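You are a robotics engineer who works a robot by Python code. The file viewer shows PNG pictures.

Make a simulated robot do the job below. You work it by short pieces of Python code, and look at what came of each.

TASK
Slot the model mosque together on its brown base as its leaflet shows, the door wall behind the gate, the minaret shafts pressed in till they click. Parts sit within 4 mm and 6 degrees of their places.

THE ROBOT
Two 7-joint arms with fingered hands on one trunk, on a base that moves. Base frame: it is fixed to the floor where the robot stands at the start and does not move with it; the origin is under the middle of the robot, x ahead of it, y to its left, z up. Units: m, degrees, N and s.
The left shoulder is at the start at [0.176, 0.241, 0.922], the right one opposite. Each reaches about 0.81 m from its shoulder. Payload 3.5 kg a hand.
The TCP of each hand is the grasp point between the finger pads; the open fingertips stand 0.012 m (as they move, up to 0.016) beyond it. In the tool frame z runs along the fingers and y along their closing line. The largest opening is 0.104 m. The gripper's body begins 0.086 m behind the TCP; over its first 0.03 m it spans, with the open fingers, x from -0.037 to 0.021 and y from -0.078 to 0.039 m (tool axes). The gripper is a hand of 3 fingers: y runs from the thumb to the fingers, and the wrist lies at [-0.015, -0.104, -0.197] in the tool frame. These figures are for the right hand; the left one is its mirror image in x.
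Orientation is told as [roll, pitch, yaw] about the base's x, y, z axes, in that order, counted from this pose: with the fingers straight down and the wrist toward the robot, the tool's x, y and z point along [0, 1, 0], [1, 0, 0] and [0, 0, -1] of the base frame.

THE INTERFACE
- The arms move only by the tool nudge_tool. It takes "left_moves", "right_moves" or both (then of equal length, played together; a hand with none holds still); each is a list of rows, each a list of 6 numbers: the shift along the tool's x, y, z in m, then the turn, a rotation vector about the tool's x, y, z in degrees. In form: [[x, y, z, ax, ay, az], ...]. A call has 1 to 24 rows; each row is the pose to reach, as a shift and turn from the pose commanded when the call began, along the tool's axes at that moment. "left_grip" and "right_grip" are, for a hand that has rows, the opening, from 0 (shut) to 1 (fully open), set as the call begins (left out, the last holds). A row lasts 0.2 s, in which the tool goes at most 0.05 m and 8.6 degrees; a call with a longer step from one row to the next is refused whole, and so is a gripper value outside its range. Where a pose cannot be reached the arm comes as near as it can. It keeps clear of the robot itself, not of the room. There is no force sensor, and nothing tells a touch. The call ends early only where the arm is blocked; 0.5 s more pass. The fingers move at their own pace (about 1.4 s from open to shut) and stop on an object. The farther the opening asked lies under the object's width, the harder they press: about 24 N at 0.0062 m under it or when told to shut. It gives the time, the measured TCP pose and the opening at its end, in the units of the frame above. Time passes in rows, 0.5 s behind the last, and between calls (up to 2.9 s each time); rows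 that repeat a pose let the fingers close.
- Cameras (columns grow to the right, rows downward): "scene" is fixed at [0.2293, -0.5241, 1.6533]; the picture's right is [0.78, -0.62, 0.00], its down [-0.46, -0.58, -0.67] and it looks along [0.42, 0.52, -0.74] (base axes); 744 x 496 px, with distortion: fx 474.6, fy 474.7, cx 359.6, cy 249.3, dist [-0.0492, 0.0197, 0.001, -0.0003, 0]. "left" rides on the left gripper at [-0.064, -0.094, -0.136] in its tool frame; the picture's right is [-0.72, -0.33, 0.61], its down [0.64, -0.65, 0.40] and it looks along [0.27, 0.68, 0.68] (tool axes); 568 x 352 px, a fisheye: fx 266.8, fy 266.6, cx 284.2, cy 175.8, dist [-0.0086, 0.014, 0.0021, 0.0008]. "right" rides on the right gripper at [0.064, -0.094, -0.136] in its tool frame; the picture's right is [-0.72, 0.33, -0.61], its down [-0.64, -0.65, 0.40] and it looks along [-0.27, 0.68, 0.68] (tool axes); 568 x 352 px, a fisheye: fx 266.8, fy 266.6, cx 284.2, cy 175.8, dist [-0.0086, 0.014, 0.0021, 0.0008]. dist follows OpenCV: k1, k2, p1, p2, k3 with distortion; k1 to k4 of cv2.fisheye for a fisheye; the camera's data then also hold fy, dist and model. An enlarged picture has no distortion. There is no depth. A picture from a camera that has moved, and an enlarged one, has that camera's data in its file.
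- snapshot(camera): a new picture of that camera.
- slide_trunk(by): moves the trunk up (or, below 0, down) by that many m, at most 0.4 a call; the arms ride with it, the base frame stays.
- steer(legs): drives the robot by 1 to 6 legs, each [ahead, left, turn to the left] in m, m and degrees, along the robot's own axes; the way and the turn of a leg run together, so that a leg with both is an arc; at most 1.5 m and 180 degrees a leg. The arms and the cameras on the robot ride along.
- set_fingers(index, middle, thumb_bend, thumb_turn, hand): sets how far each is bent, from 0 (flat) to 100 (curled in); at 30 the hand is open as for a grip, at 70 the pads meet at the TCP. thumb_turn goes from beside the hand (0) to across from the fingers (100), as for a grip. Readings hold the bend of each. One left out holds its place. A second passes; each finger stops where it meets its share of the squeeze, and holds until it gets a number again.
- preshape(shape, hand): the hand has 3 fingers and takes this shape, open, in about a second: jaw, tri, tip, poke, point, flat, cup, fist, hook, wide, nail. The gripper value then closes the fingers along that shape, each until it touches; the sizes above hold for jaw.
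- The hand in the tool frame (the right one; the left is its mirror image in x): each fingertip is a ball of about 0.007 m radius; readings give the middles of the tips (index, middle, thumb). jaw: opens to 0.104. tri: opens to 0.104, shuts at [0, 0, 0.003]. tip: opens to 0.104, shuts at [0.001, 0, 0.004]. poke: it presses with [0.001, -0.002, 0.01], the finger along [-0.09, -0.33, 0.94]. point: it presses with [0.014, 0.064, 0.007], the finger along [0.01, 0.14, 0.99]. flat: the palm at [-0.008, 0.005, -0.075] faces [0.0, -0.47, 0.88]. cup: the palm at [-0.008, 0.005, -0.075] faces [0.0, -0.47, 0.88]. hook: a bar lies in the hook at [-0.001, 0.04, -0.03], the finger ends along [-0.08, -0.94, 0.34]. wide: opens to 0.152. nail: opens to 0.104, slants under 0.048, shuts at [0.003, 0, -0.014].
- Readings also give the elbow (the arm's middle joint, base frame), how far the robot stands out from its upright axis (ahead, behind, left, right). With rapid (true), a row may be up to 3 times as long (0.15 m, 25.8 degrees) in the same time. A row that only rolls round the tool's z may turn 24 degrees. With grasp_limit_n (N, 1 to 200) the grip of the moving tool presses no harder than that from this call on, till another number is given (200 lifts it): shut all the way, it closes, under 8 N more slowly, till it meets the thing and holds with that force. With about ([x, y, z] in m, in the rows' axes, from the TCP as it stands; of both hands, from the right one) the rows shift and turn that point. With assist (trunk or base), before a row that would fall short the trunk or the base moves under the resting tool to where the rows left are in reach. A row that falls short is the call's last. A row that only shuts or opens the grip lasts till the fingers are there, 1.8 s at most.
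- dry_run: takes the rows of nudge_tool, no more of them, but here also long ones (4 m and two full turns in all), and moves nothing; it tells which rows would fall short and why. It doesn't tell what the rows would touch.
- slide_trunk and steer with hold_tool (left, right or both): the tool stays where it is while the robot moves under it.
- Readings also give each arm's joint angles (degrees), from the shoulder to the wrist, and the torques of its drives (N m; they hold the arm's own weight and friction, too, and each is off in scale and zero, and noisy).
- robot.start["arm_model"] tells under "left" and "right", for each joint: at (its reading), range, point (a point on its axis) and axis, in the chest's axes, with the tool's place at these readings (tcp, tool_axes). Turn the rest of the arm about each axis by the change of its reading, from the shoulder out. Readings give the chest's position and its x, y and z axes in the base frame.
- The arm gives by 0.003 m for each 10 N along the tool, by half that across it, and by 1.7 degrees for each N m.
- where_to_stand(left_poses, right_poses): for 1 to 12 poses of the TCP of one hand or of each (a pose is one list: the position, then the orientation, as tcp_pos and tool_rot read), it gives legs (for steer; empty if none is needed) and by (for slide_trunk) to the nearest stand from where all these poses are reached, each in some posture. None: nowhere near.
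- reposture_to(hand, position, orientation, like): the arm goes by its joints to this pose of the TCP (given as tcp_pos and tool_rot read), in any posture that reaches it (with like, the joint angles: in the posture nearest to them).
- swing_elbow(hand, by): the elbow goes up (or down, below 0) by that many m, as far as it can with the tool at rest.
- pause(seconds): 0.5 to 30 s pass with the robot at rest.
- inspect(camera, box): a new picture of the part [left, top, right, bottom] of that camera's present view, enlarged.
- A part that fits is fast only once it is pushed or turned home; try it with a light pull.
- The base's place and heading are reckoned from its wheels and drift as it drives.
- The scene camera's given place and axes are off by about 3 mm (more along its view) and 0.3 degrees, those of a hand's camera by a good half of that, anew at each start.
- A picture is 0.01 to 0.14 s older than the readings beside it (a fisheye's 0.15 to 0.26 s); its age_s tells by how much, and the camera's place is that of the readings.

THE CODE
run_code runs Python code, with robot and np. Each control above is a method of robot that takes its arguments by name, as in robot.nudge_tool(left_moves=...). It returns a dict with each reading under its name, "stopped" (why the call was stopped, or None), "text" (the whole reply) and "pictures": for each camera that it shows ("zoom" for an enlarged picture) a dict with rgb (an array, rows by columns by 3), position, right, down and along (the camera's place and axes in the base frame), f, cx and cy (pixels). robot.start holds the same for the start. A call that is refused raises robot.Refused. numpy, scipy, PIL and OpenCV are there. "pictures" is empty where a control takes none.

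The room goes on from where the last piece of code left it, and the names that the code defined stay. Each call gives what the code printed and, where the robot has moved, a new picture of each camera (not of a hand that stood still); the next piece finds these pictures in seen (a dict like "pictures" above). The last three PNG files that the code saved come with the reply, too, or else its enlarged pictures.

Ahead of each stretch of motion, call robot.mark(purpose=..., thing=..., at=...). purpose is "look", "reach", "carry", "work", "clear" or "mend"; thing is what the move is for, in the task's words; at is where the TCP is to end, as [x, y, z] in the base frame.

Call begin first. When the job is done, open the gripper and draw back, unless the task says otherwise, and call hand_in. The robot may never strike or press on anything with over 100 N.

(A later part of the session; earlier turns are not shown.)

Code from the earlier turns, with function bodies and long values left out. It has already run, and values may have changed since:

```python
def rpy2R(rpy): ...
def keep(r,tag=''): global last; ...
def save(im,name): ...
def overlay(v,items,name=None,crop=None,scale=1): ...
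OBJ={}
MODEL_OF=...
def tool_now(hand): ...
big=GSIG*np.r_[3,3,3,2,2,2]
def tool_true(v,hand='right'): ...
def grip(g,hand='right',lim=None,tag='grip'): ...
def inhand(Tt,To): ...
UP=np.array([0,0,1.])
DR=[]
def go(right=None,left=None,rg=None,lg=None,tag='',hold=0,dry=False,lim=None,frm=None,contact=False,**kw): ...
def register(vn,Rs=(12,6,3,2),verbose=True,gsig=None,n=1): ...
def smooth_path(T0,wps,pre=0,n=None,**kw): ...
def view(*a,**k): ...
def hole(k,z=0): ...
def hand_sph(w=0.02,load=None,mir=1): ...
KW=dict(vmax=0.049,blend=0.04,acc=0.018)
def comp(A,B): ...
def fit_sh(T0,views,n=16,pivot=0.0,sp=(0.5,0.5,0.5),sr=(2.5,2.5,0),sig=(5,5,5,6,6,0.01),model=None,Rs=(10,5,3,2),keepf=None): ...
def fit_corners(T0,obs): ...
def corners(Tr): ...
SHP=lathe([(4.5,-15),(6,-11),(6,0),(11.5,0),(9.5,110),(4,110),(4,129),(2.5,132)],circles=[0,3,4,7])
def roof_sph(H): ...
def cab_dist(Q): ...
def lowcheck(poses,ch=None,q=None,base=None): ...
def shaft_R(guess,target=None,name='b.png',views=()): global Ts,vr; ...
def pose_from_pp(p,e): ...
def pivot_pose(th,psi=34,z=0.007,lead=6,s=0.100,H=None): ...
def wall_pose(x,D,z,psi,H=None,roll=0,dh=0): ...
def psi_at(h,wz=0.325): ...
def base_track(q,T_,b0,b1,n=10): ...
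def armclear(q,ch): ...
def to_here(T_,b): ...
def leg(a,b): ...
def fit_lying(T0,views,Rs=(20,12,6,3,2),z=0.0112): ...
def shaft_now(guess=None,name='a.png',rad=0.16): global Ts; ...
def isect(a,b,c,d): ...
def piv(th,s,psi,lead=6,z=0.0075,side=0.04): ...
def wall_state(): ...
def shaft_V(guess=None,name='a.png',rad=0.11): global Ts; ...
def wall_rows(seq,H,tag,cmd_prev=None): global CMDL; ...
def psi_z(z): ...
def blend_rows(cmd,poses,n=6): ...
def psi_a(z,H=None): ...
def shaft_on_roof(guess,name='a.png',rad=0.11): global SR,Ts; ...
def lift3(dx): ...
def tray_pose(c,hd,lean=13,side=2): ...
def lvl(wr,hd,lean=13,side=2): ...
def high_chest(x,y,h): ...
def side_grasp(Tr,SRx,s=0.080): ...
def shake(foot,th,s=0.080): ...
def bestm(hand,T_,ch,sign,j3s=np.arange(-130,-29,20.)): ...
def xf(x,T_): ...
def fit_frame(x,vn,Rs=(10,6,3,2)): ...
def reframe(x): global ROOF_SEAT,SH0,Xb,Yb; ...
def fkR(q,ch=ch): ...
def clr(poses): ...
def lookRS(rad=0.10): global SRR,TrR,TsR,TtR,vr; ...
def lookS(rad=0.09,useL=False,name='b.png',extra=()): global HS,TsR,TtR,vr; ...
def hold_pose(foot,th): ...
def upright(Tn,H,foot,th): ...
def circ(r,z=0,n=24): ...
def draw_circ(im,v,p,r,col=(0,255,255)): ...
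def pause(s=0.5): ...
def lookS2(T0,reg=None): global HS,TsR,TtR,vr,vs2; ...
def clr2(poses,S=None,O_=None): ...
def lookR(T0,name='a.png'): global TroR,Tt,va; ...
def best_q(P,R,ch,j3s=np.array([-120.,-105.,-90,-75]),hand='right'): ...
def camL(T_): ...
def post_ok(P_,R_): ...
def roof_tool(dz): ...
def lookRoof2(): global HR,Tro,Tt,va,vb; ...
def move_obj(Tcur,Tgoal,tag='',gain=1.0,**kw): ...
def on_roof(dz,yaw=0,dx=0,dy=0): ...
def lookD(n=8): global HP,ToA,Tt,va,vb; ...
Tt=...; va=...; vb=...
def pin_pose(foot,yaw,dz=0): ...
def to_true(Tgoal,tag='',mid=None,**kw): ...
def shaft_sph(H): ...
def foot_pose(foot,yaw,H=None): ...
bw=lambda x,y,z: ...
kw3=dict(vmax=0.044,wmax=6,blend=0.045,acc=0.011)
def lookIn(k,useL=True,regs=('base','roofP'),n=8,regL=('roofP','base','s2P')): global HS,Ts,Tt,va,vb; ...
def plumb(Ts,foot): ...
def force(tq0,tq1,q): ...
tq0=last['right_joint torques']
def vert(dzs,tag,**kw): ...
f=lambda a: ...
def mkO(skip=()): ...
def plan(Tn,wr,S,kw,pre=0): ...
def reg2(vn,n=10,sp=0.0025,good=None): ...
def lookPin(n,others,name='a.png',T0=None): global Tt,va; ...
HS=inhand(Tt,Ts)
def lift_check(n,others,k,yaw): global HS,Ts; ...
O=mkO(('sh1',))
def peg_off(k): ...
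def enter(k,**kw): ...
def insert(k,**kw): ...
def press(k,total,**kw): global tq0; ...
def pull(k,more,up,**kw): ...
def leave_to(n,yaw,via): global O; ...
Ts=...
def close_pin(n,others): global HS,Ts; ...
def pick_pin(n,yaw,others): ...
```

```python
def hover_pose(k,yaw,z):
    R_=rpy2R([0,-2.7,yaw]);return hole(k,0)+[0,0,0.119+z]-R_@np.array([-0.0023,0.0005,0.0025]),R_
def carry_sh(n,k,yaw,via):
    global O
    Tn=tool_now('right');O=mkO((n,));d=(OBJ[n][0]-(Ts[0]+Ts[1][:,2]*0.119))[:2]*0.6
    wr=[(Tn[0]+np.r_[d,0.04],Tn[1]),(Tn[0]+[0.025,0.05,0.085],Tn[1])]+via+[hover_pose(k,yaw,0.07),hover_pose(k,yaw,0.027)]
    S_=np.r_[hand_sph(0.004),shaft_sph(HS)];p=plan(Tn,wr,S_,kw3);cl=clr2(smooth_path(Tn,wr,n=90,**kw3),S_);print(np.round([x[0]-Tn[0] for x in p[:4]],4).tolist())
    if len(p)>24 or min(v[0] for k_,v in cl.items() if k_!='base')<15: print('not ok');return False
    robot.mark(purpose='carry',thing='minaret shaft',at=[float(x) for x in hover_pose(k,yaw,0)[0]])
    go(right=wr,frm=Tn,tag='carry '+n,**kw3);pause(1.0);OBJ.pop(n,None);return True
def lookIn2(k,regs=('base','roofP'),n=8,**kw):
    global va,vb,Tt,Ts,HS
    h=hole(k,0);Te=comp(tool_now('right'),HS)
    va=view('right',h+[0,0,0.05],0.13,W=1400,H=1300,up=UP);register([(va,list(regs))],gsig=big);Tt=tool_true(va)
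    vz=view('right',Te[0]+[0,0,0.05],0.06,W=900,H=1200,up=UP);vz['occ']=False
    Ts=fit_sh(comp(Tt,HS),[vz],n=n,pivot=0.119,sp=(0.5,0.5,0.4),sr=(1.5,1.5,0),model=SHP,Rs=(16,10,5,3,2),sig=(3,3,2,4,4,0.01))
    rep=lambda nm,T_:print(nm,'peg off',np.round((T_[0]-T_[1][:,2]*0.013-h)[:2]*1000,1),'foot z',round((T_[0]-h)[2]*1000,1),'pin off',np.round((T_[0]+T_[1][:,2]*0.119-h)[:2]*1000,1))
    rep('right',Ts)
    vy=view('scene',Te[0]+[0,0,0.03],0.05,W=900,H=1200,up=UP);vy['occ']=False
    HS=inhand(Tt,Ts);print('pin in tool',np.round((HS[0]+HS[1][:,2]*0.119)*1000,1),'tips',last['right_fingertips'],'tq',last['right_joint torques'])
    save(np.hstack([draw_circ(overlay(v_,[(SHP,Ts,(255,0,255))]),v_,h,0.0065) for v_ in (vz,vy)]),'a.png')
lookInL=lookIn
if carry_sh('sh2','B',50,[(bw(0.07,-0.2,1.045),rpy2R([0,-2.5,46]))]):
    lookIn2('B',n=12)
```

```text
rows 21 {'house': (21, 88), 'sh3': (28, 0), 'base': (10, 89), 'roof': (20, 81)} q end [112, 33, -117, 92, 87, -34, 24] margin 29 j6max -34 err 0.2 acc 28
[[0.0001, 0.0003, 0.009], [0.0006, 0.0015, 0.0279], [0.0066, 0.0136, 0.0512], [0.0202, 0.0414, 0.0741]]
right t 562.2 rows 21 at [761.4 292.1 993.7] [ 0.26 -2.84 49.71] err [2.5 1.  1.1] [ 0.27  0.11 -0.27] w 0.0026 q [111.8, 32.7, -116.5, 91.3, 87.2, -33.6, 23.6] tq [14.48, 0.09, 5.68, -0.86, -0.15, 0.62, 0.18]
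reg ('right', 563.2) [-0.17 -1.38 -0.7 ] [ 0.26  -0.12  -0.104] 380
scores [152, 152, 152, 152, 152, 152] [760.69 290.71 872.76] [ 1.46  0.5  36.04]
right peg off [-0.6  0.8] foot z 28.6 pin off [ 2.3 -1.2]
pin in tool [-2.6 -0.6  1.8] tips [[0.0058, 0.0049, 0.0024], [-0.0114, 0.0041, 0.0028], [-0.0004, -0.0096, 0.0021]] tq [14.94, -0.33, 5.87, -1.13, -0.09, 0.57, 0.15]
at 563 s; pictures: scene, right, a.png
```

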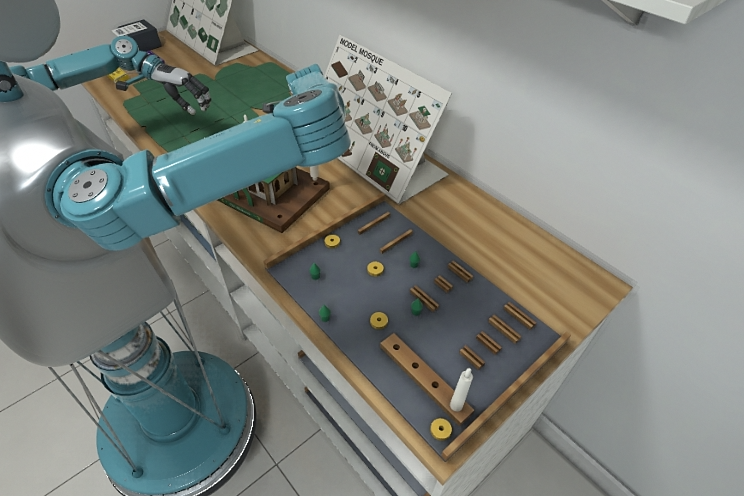

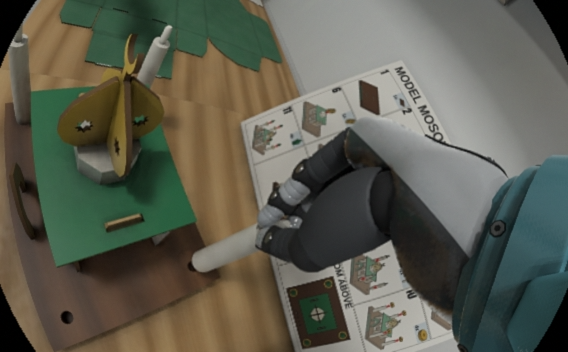

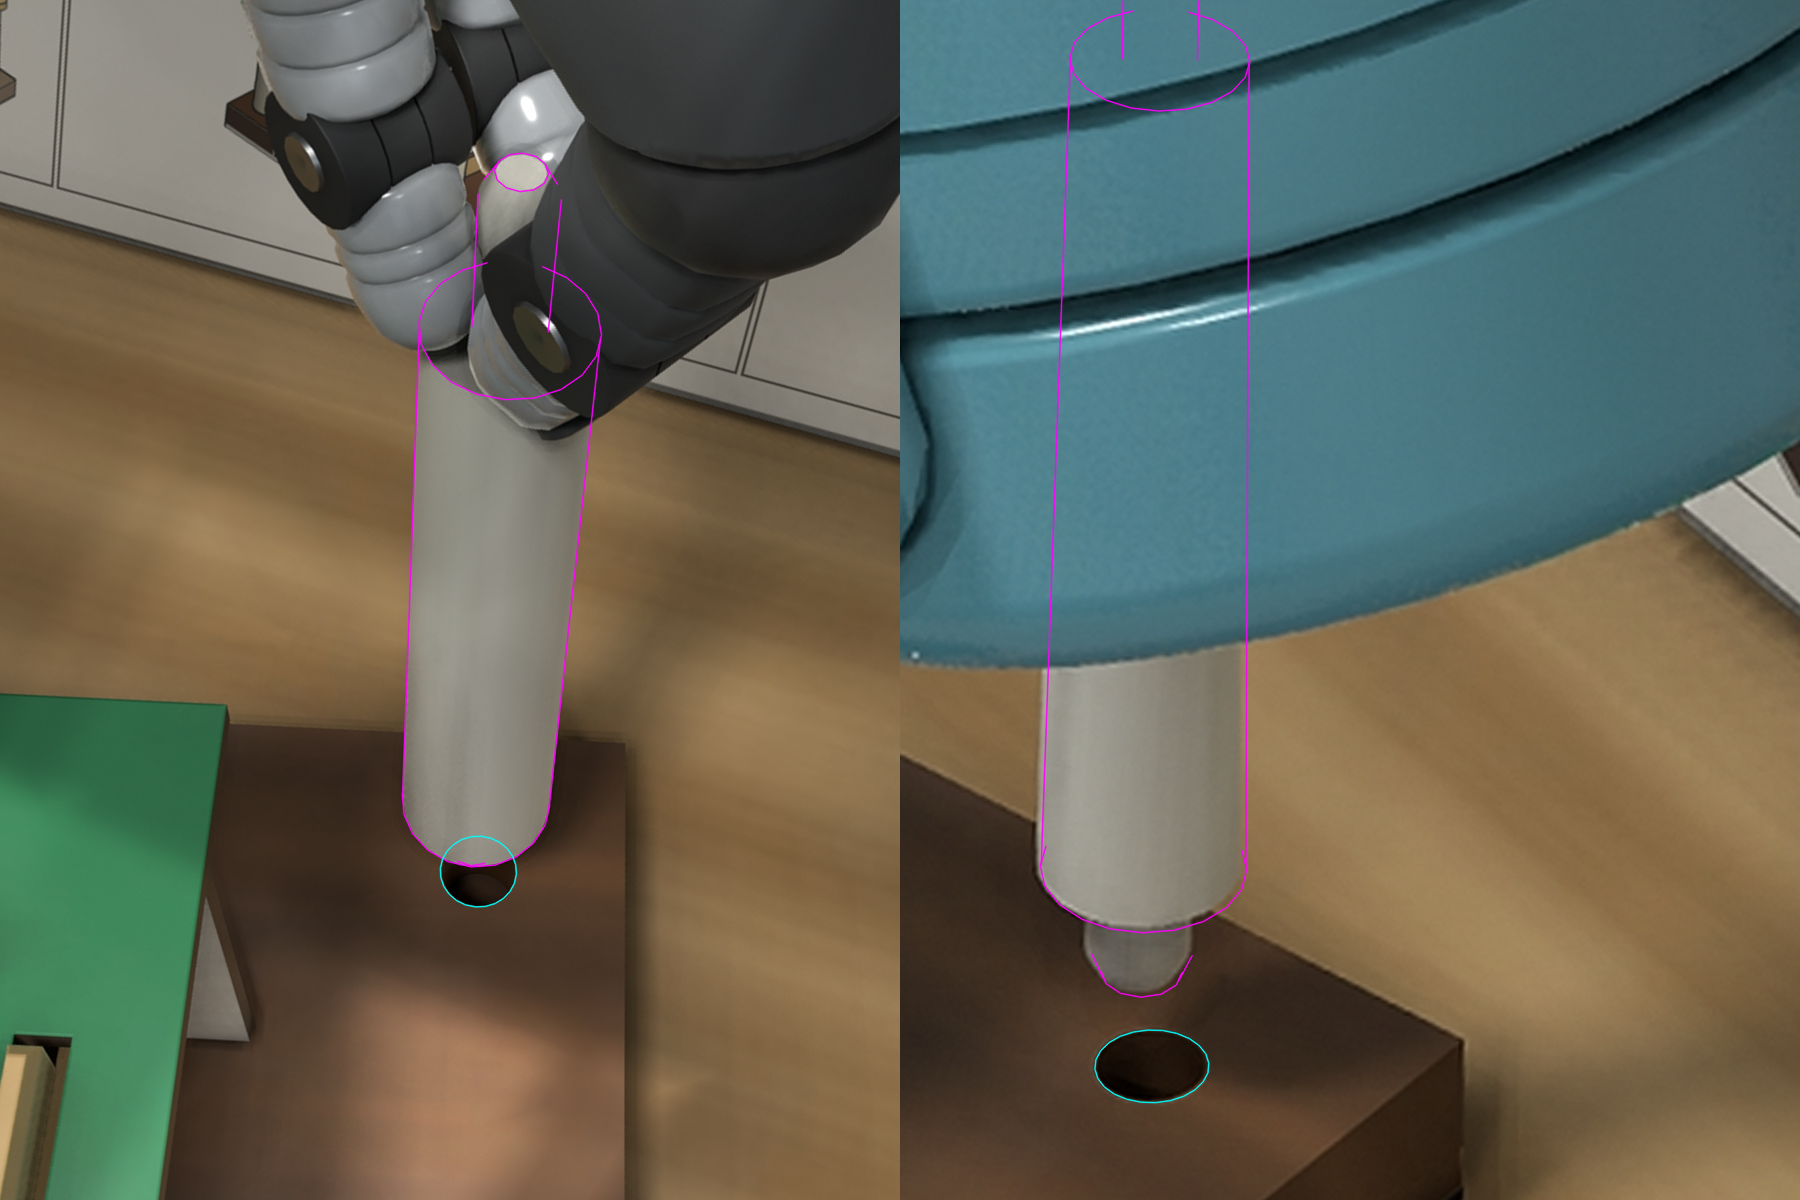

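```python
lookIn=lookIn2
insert('B')
```

```text
right t 564.2 rows 3 at [758.8 293.5 984.5] [-1.28 -2.93 49.87] err [-0.3  0.4  0.8] [-0.    0.03  0.07] w 0.0026 q [112.4, 31.5, -119.2, 92.3, 83.0, -31.7, 27.9] tq [14.35, -0.82, 5.74, -1.35, -0.02, 0.55, 0.11]
reg ('right', 564.7) [ 0.75 -1.   -1.1 ] [ 0.19  -0.109 -0.1  ] 372
scores [154, 154, 154, 154, 154, 142] [760.98 290.47 862.77] [ 0.12  0.32 36.09]
right peg off [-0.1  0.4] foot z 18.6 pin off [0.6 0.6]
pin in tool [-2.7 -0.5  1.9] tips [[0.0058, 0.0049, 0.0024], [-0.0114, 0.0041, 0.0028], [-0.0004, -0.0096, 0.0021]] tq [14.97, -0.04, 5.81, -1.19, -0.09, 0.52, 0.13]
right t 565.8 rows 4 at [758.  295.5 979.3] [-1.27 -3.62 49.83] err [-0.1  2.6  8. ] [ 0.43 -0.14 -0.03] w 0.0026 q [111.4, 31.5, -119.3, 92.3, 81.1, -30.8, 29.2] tq [8.3, -0.1, 1.39, 0.35, 0.01, -0.62, 0.06]
reg ('right', 565.8) [-1.01 -2.29  2.8 ] [-0.053 -0.02  -0.1  ] 240
scores [151, 151, 151, 151] [757.36 291.12 862.42] [ 0.74  0.34 36.06]
right peg off [-3.8  1.1] foot z 18.3 pin off [-2.2  0.2]
pin in tool [-2.9 -0.9  0.7] tips [[0.0049, 0.0039, 0.0036], [-0.0114, 0.0041, 0.0028], [-0.0004, -0.0096, 0.0021]] tq [8.3, -0.1, 1.39, 0.35, 0.01, -0.62, 0.06]
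at 566 s; pictures: scene, right, a.png
```

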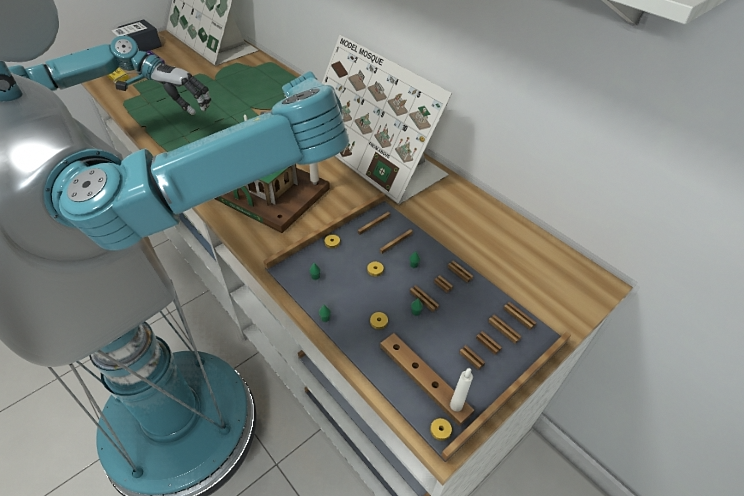

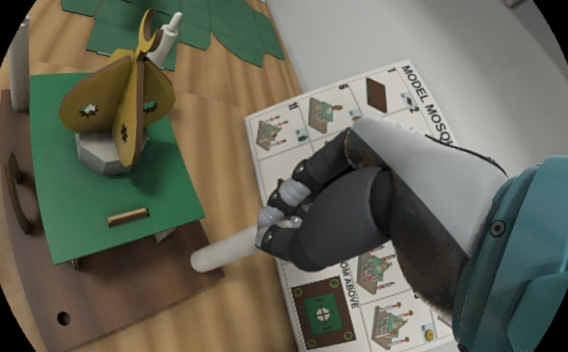

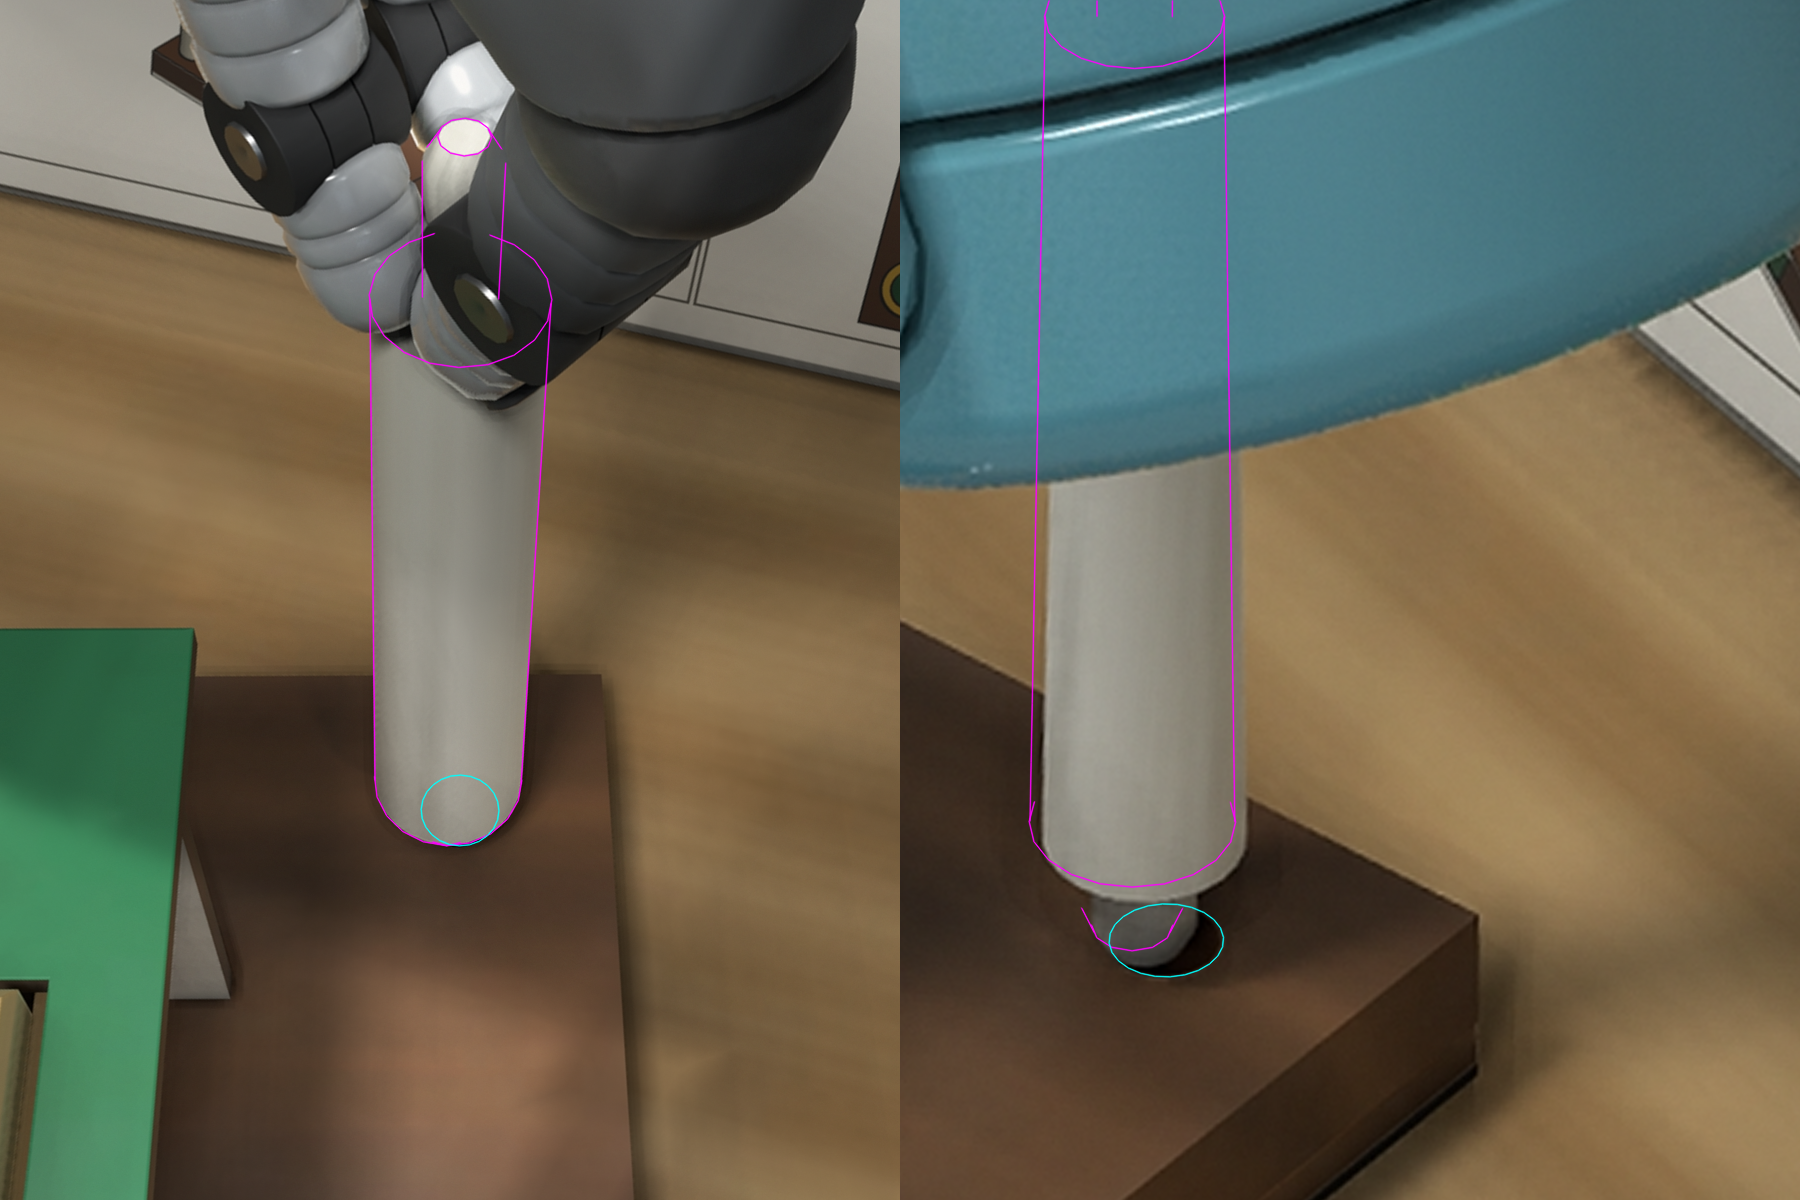

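```python
import inspect as _ins
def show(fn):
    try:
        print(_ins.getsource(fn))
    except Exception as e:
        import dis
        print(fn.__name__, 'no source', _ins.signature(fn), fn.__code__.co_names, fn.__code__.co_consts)
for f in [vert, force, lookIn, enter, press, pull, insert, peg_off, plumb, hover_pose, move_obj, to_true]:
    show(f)
```

```text
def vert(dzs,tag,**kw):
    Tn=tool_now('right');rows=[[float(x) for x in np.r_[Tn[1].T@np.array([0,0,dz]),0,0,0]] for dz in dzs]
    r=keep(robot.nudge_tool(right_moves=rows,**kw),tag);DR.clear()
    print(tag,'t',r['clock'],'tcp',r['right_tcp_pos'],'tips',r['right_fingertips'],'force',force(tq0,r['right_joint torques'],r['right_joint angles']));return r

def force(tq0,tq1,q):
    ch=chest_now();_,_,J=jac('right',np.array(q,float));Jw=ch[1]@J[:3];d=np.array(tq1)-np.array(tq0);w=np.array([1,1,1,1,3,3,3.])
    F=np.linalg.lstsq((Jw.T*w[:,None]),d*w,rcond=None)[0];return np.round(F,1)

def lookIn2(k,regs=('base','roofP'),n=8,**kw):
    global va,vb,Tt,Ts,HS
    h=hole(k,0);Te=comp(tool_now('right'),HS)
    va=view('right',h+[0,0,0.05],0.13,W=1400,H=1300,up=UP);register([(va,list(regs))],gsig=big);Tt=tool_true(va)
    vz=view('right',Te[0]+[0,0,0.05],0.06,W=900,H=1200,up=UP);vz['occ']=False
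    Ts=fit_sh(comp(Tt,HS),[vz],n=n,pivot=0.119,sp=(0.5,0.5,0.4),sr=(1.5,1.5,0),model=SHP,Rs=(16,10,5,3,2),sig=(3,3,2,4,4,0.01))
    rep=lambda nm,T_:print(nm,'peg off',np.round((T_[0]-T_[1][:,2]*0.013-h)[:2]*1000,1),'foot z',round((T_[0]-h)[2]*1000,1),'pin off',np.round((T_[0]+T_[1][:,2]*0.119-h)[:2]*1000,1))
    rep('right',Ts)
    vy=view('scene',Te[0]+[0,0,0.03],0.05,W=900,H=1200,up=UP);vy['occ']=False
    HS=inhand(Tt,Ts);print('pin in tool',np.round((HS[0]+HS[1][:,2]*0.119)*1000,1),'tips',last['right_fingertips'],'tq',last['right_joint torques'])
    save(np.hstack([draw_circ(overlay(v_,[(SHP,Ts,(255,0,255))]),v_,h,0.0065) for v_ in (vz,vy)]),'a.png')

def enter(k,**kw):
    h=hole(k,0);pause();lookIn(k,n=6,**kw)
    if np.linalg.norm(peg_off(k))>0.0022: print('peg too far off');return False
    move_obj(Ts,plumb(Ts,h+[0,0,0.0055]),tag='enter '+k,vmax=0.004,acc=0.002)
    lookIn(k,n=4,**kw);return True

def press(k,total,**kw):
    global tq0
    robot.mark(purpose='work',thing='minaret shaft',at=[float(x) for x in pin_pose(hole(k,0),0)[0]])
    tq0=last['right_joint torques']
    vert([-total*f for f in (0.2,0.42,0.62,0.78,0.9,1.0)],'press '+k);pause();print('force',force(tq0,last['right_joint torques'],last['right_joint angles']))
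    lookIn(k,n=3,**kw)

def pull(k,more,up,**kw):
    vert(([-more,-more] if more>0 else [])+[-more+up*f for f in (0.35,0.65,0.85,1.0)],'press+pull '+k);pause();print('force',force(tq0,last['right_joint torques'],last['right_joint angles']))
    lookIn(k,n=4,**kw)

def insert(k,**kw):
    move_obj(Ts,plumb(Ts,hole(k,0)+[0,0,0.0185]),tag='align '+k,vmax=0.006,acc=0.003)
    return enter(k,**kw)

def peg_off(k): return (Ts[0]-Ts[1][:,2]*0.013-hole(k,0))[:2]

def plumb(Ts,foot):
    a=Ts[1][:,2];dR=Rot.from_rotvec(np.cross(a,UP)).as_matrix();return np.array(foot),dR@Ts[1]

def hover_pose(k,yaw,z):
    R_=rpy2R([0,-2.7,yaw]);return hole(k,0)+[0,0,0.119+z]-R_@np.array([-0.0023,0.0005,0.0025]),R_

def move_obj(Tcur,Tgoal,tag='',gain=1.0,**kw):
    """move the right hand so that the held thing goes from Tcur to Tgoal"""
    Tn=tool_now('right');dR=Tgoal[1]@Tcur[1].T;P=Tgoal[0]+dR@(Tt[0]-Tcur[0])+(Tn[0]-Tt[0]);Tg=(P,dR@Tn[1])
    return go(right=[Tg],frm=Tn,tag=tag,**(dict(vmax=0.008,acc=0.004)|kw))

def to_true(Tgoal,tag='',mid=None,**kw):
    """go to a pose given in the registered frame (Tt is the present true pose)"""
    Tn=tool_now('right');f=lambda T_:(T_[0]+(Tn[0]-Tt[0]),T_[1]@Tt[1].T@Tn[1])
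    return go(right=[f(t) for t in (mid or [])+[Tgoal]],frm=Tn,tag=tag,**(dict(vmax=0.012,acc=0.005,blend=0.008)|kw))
at 566 s; pictures: none, as the robot has not moved
```

```python
robot.mark(purpose='mend',thing='minaret shaft',at=[0.757,0.294,0.985])
print(tool_now('right')[0], tq0)
vert([0.004,0.008,0.011,0.0125],'lift off rim B');pause()
lookIn('B',n=8)
```

```text
[0.758  0.2955 0.9793] [12.51, 0.88, 5.38, -0.65, -0.46, 0.37, 0.13]
lift off rim B t 566.9 tcp [0.7573, 0.2923, 0.9828] tips [[0.0064, 0.0041, 0.0037], [-0.0114, 0.0041, 0.0028], [0.0009, -0.0093, 0.0035]] force [-2.2 -1.   4.1]
reg ('right', 567.4) [-0.22 -0.93 -1.78] [ 0.181 -0.002 -0.048] 392
scores [135, 135, 127, 124, 124, 123] [765.3  289.25 862.52] [-1.17 -1.36 36.01]
right peg off [ 4.7 -0.9] foot z 18.4 pin off [ 0.6 -0.5]
pin in tool [-3.4 -1.   2. ] tips [[0.0064, 0.0041, 0.0037], [-0.0114, 0.0044, 0.0046], [0.0009, -0.0093, 0.0035]] tq [14.8, -0.23, 5.84, -1.03, -0.13, 0.55, 0.15]
at 567 s; pictures: scene, right, a.png
```

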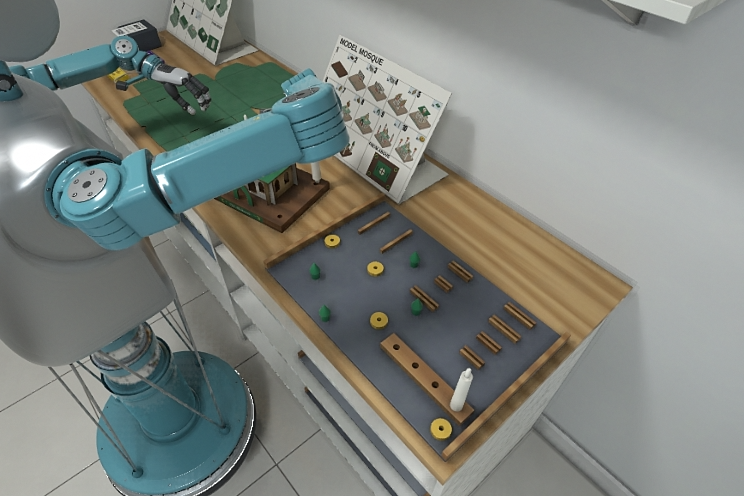

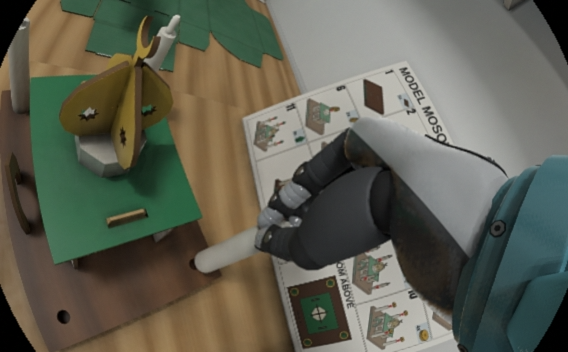

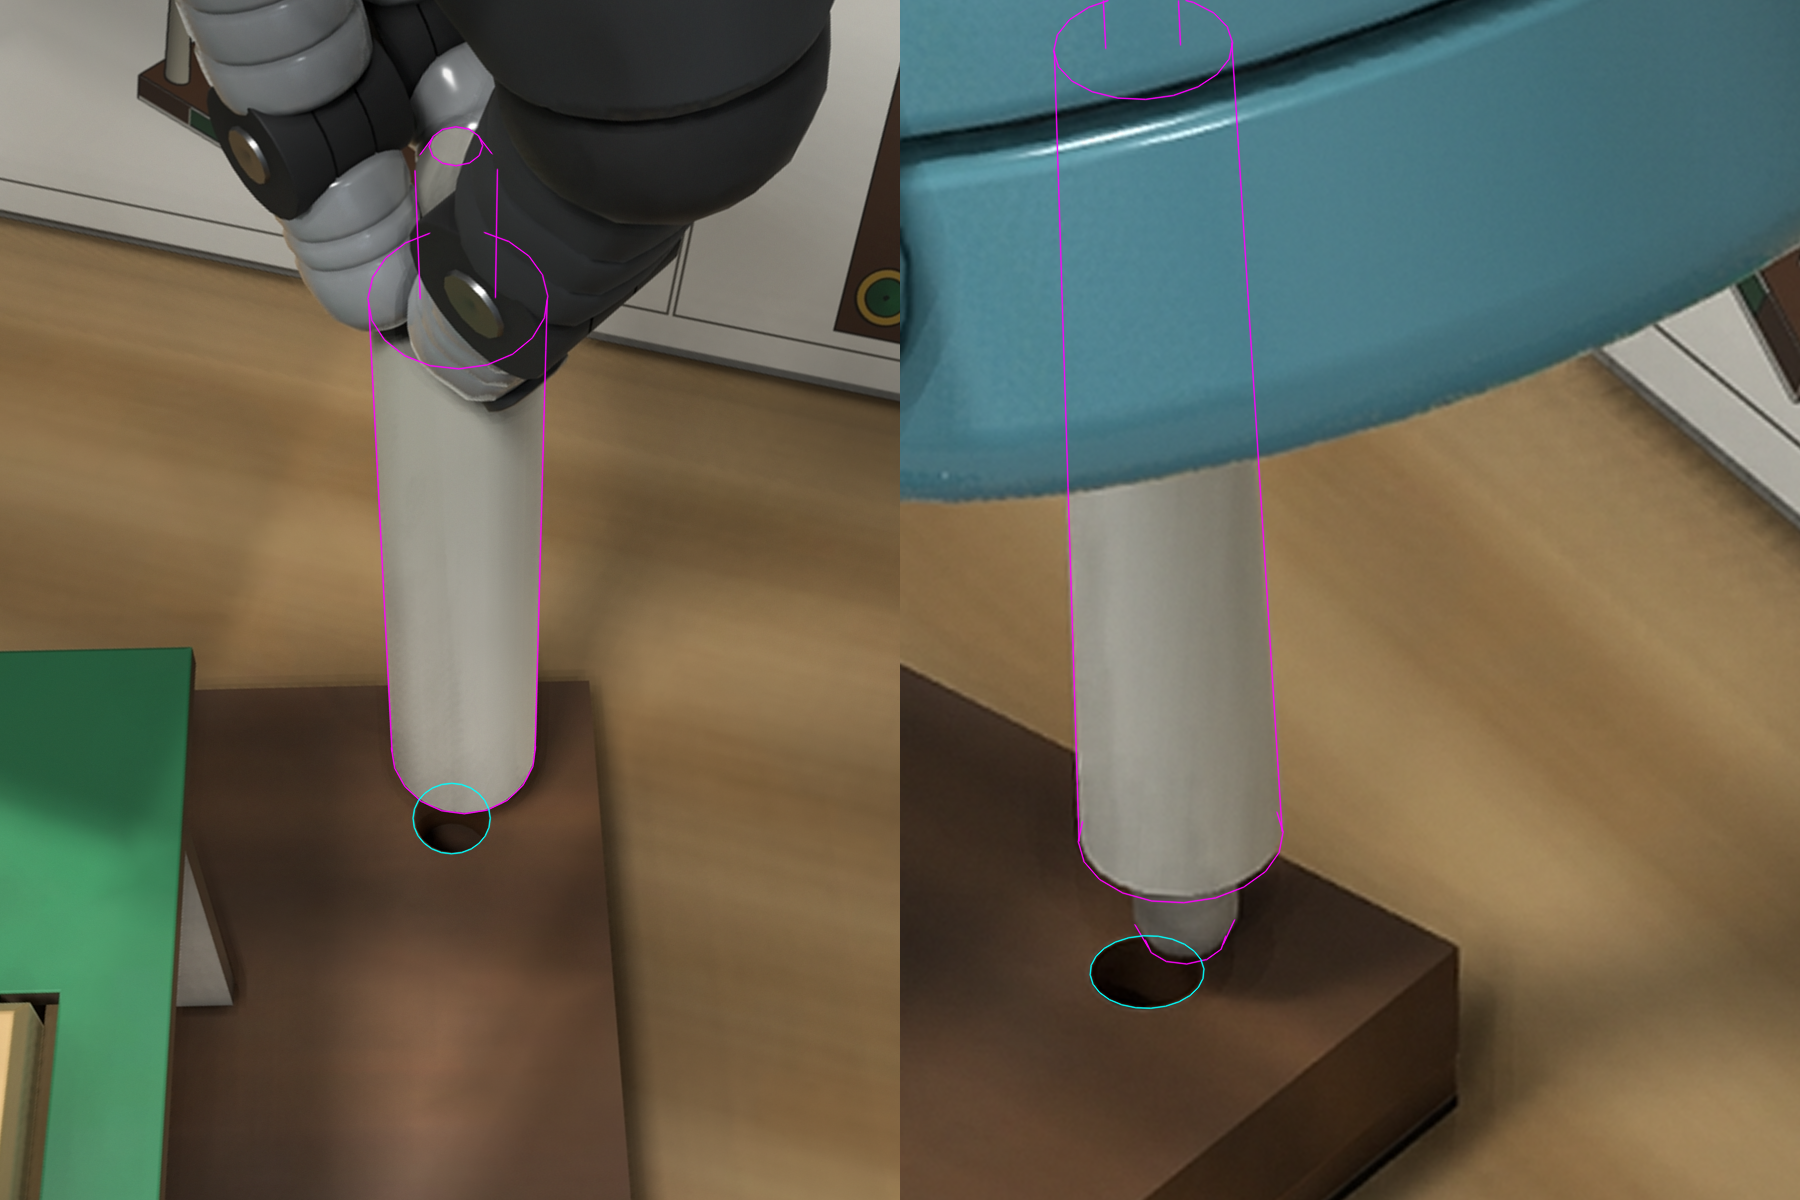

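```python
robot.mark(purpose='carry',thing='minaret shaft',at=[float(x) for x in pin_pose(hole('B',0),0)[0]])
move_obj(Ts,plumb(Ts,hole('B',0)+[0,0,0.0168]),tag='align B',vmax=0.004,acc=0.002);pause();lookIn('B',n=6)
print(last['right_tcp_pos'],last['right_tool_rot'])
```

```text
right t 567.9 rows 1 at [759.6 293.2 982.8] [-0.2  -2.19 49.71] err [ 0.3 -0.5 -0.8] [0.03 0.11 0.03] w 0.0 q [111.6, 31.6, -118.2, 91.4, 85.6, -32.6, 25.6] tq [14.58, -0.61, 6.01, -1.29, -0.03, 0.49, 0.11]
reg ('right', 568.4) [-0.86 -1.17 -0.99] [ 0.17  -0.008 -0.134] 388
scores [134, 134, 134, 134, 134, 134] [761.54 289.72 861.18] [-0.12 -0.34 35.97]
right peg off [ 0.6 -0.3] foot z 17.1 pin off [-0.2 -0.6]
pin in tool [-3.4 -1.   2. ] tips [[0.0064, 0.0041, 0.0037], [-0.0114, 0.0044, 0.0046], [0.0009, -0.0093, 0.0035]] tq [14.9, -0.3, 5.81, -1.06, -0.14, 0.59, 0.16]
[0.7581, 0.2913, 0.9848] [-0.3, -2.3, 49.6]
at 568 s; pictures: scene, a.png
```

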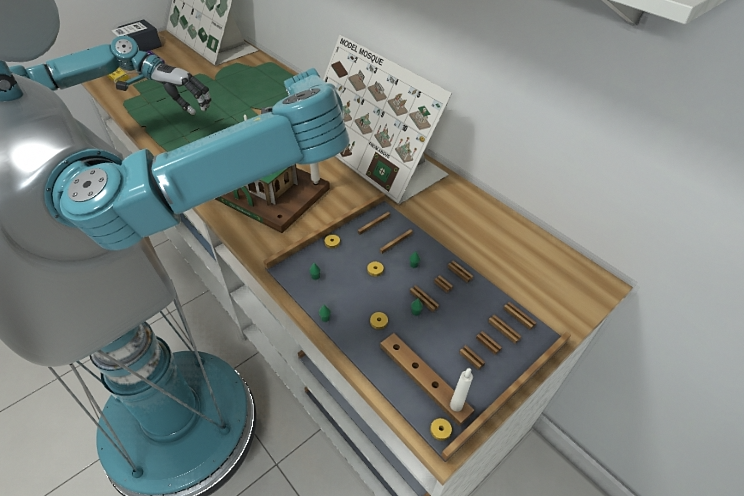

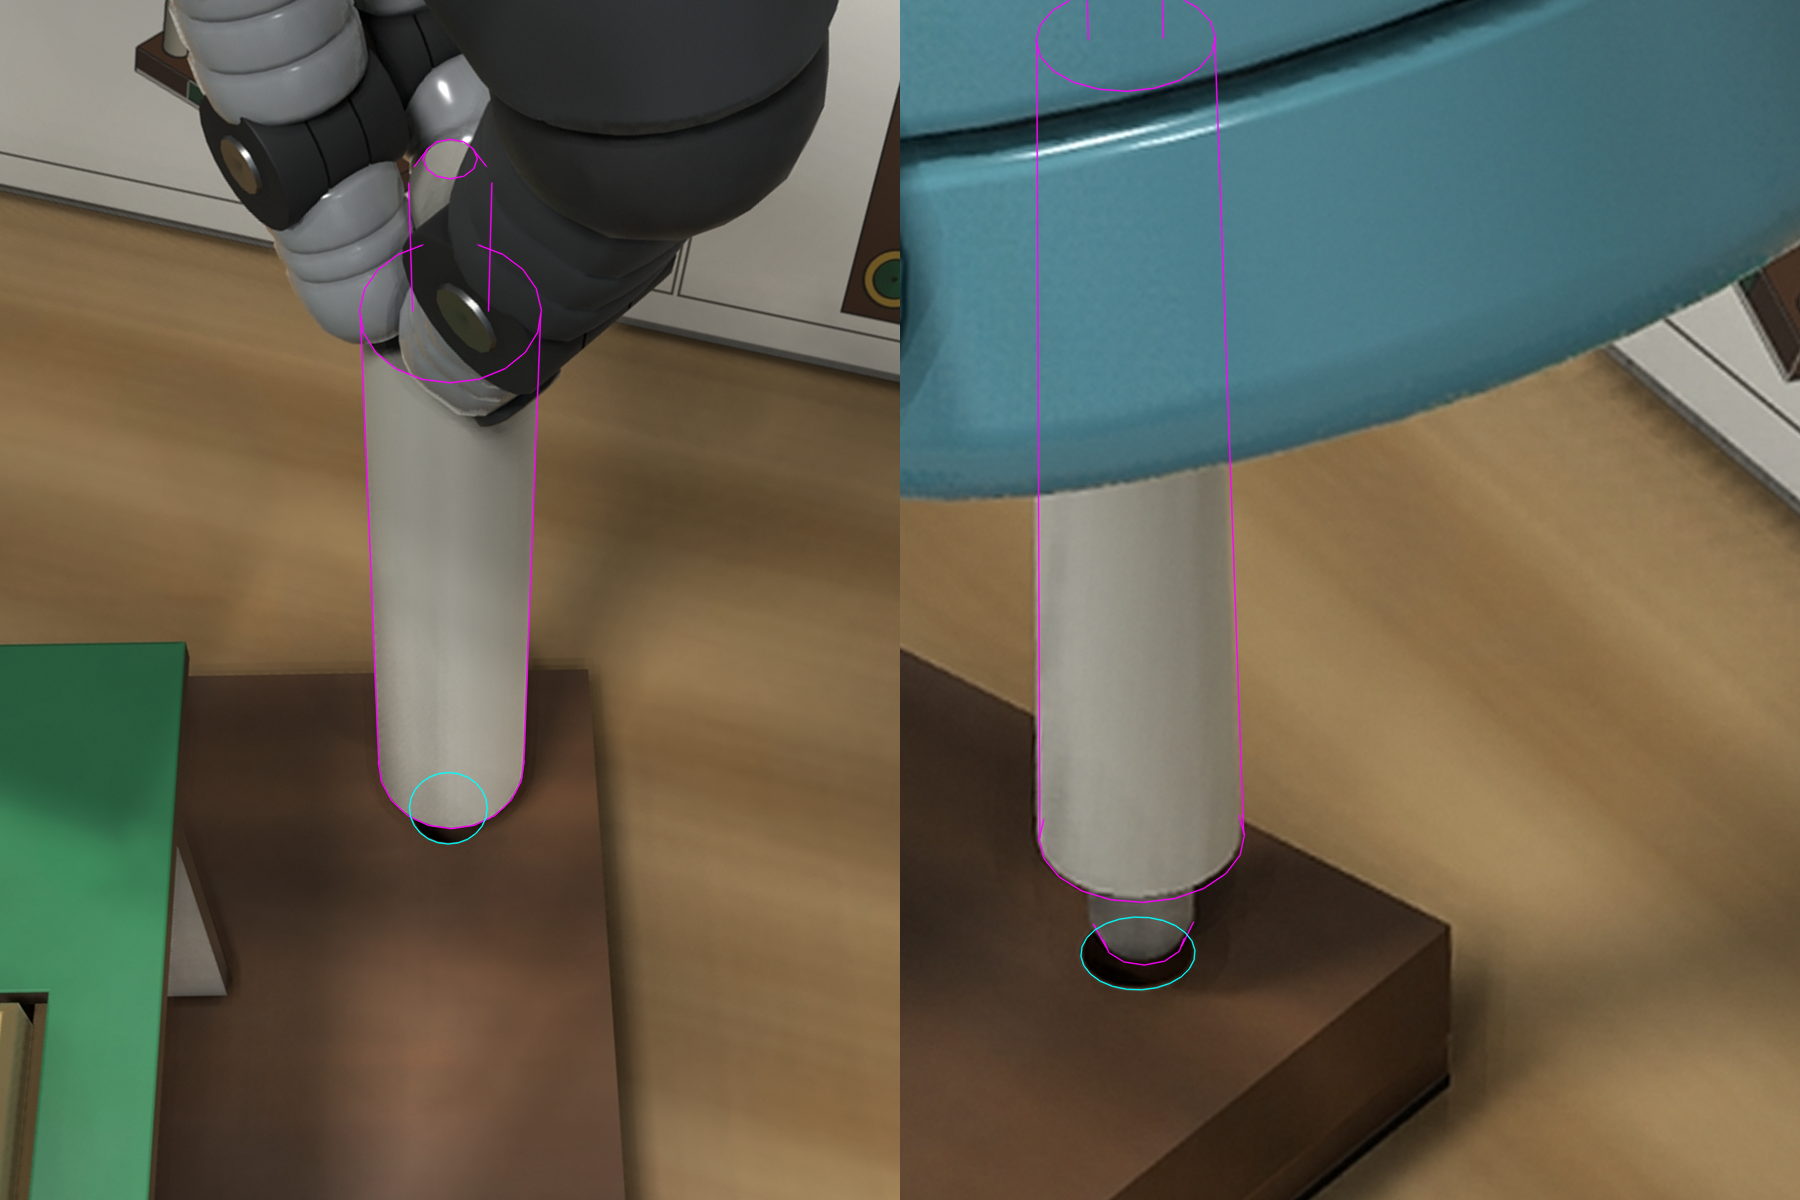

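```python
tq0=last['right_joint torques']
vert([-0.002,-0.004,-0.006],'enter B');pause();lookIn('B',n=4)
print(last['right_tcp_pos'],last['right_tool_rot'],force(tq0,last['right_joint torques'],last['right_joint angles']))
```

```text
enter B t 569.3 tcp [0.7576, 0.2932, 0.9769] tips [[0.0064, 0.0041, 0.0037], [-0.0114, 0.0044, 0.0046], [0.0009, -0.0093, 0.0035]] force [-0.1  0.4 -0.5]
reg ('right', 569.8) [-0.33 -0.71 -1.23] [ 0.163 -0.093 -0.067] 374
scores [133, 133, 133, 133] [761.21 290.19 854.72] [-0.08 -0.36 36.01]
right peg off [0.3 0.1] foot z 10.6 pin off [-0.5 -0.2]
pin in tool [-3.3 -1.2  1.8] tips [[0.0064, 0.0041, 0.0037], [-0.0114, 0.0044, 0.0046], [0.0009, -0.0093, 0.0035]] tq [15.18, 0.0, 5.87, -1.04, -0.09, 0.52, 0.16]
[0.7576, 0.2932, 0.9769] [-0.3, -2.3, 49.6] [-0.7 -0.8  1. ]
at 570 s; pictures: scene, right, a.png
```

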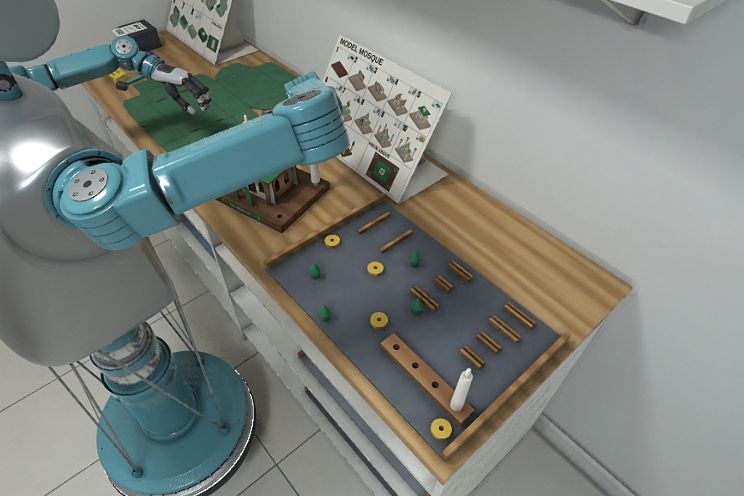

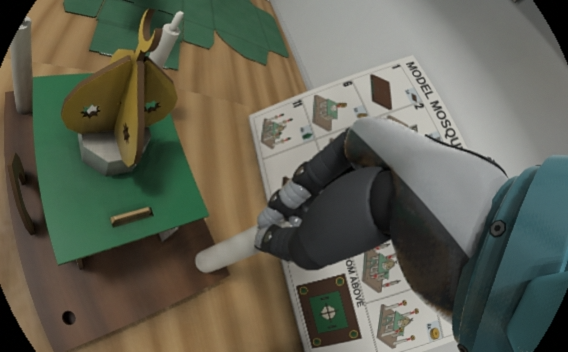

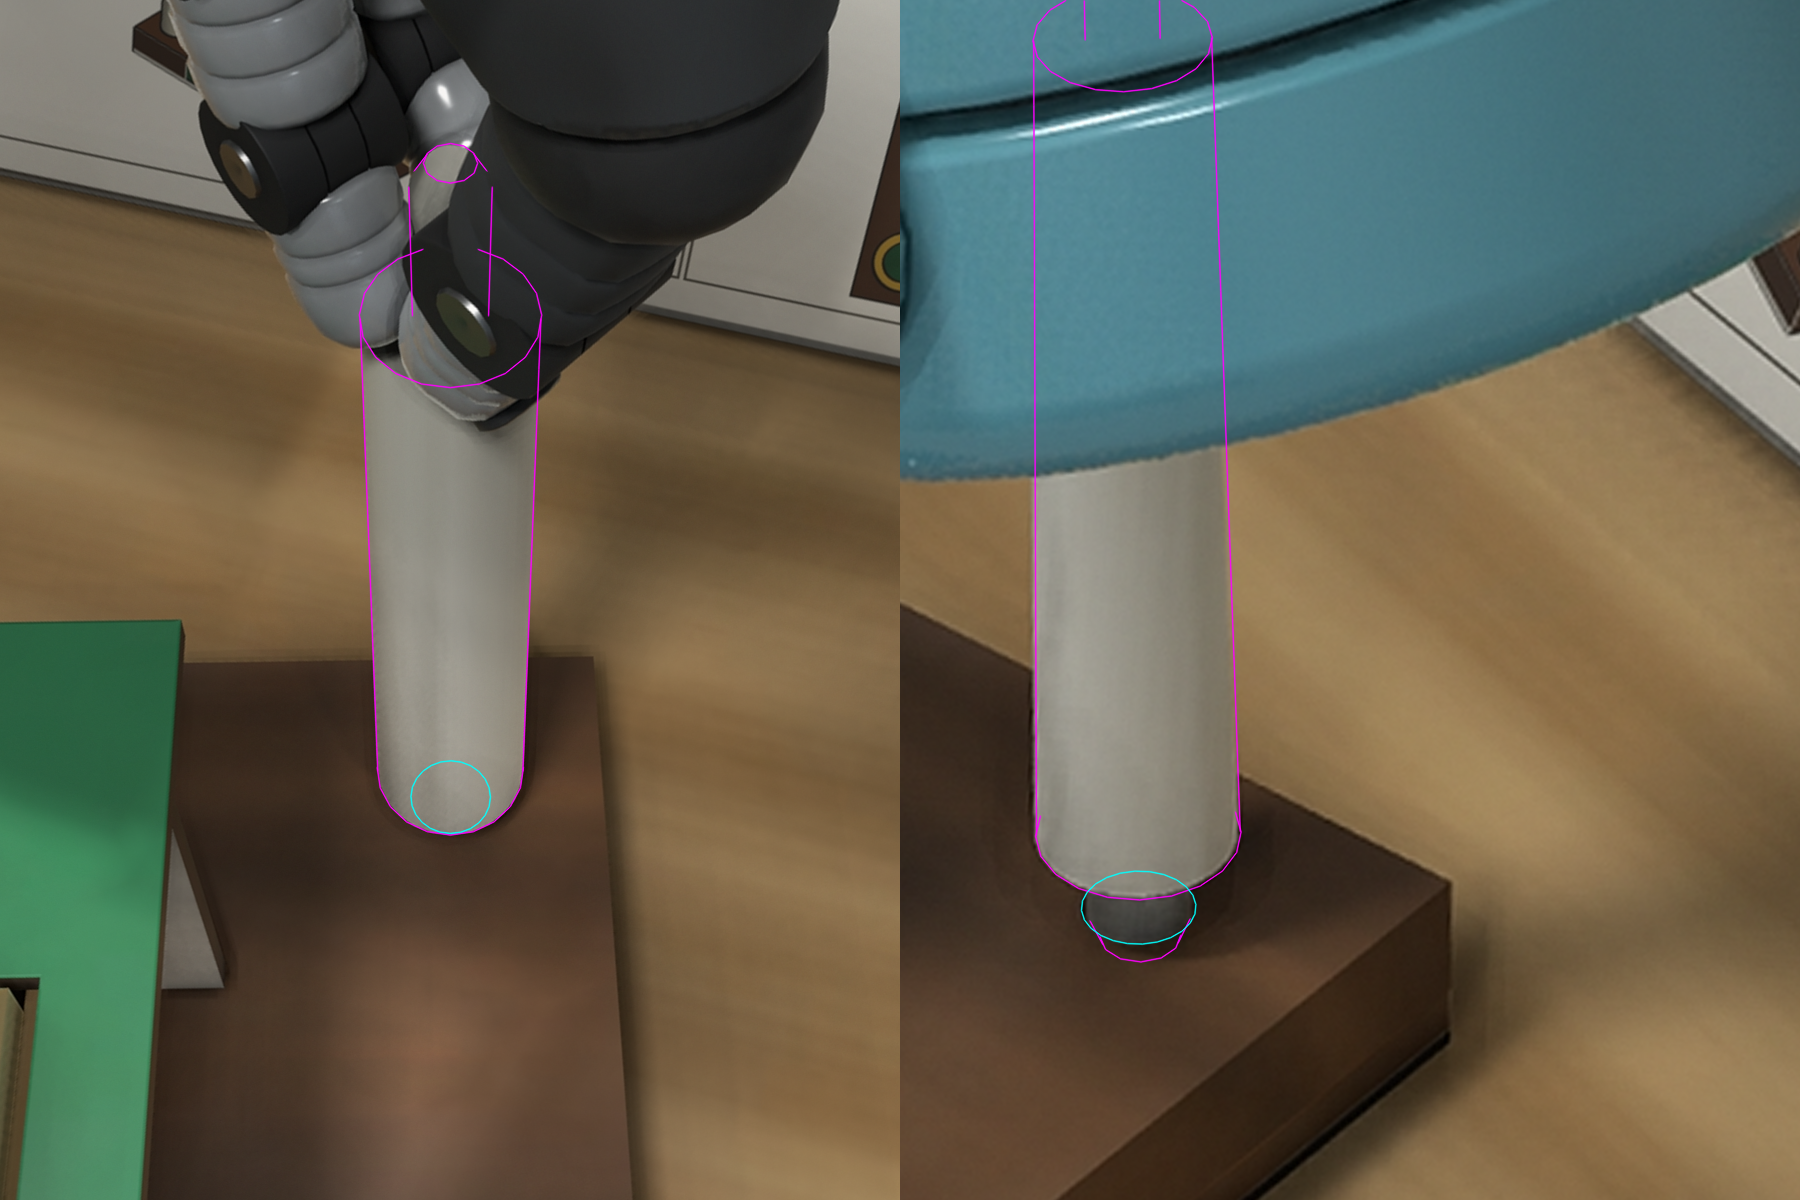

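```python
press('B',0.021)
```

```text
press B t 571.3 tcp [0.7597, 0.2939, 0.9647] tips [[0.0058, 0.0024, 0.0025], [-0.0107, 0.0045, 0.0028], [0.0009, -0.0093, 0.0035]] force [  0.3   2.3 -15.2]
force [ -0.8   1.1 -13.8]
reg ('right', 571.8) [ 0.31 -1.03 -1.29] [ 0.182 -0.041 -0.112] 375
scores [144, 144, 144] [761.31 290.14 843.7 ] [ 0.09 -0.22 35.84]
right peg off [0.3 0.1] foot z -0.4 pin off [ 0.  -0.4]
pin in tool [-3.3 -2.5  0.6] tips [[0.0058, 0.0024, 0.0025], [-0.0107, 0.0045, 0.0028], [0.0, -0.0105, 0.0036]] tq [7.86, -1.0, 0.73, 0.94, 0.22, -0.72, 0.03]
at 572 s; pictures: scene, right, a.png
```

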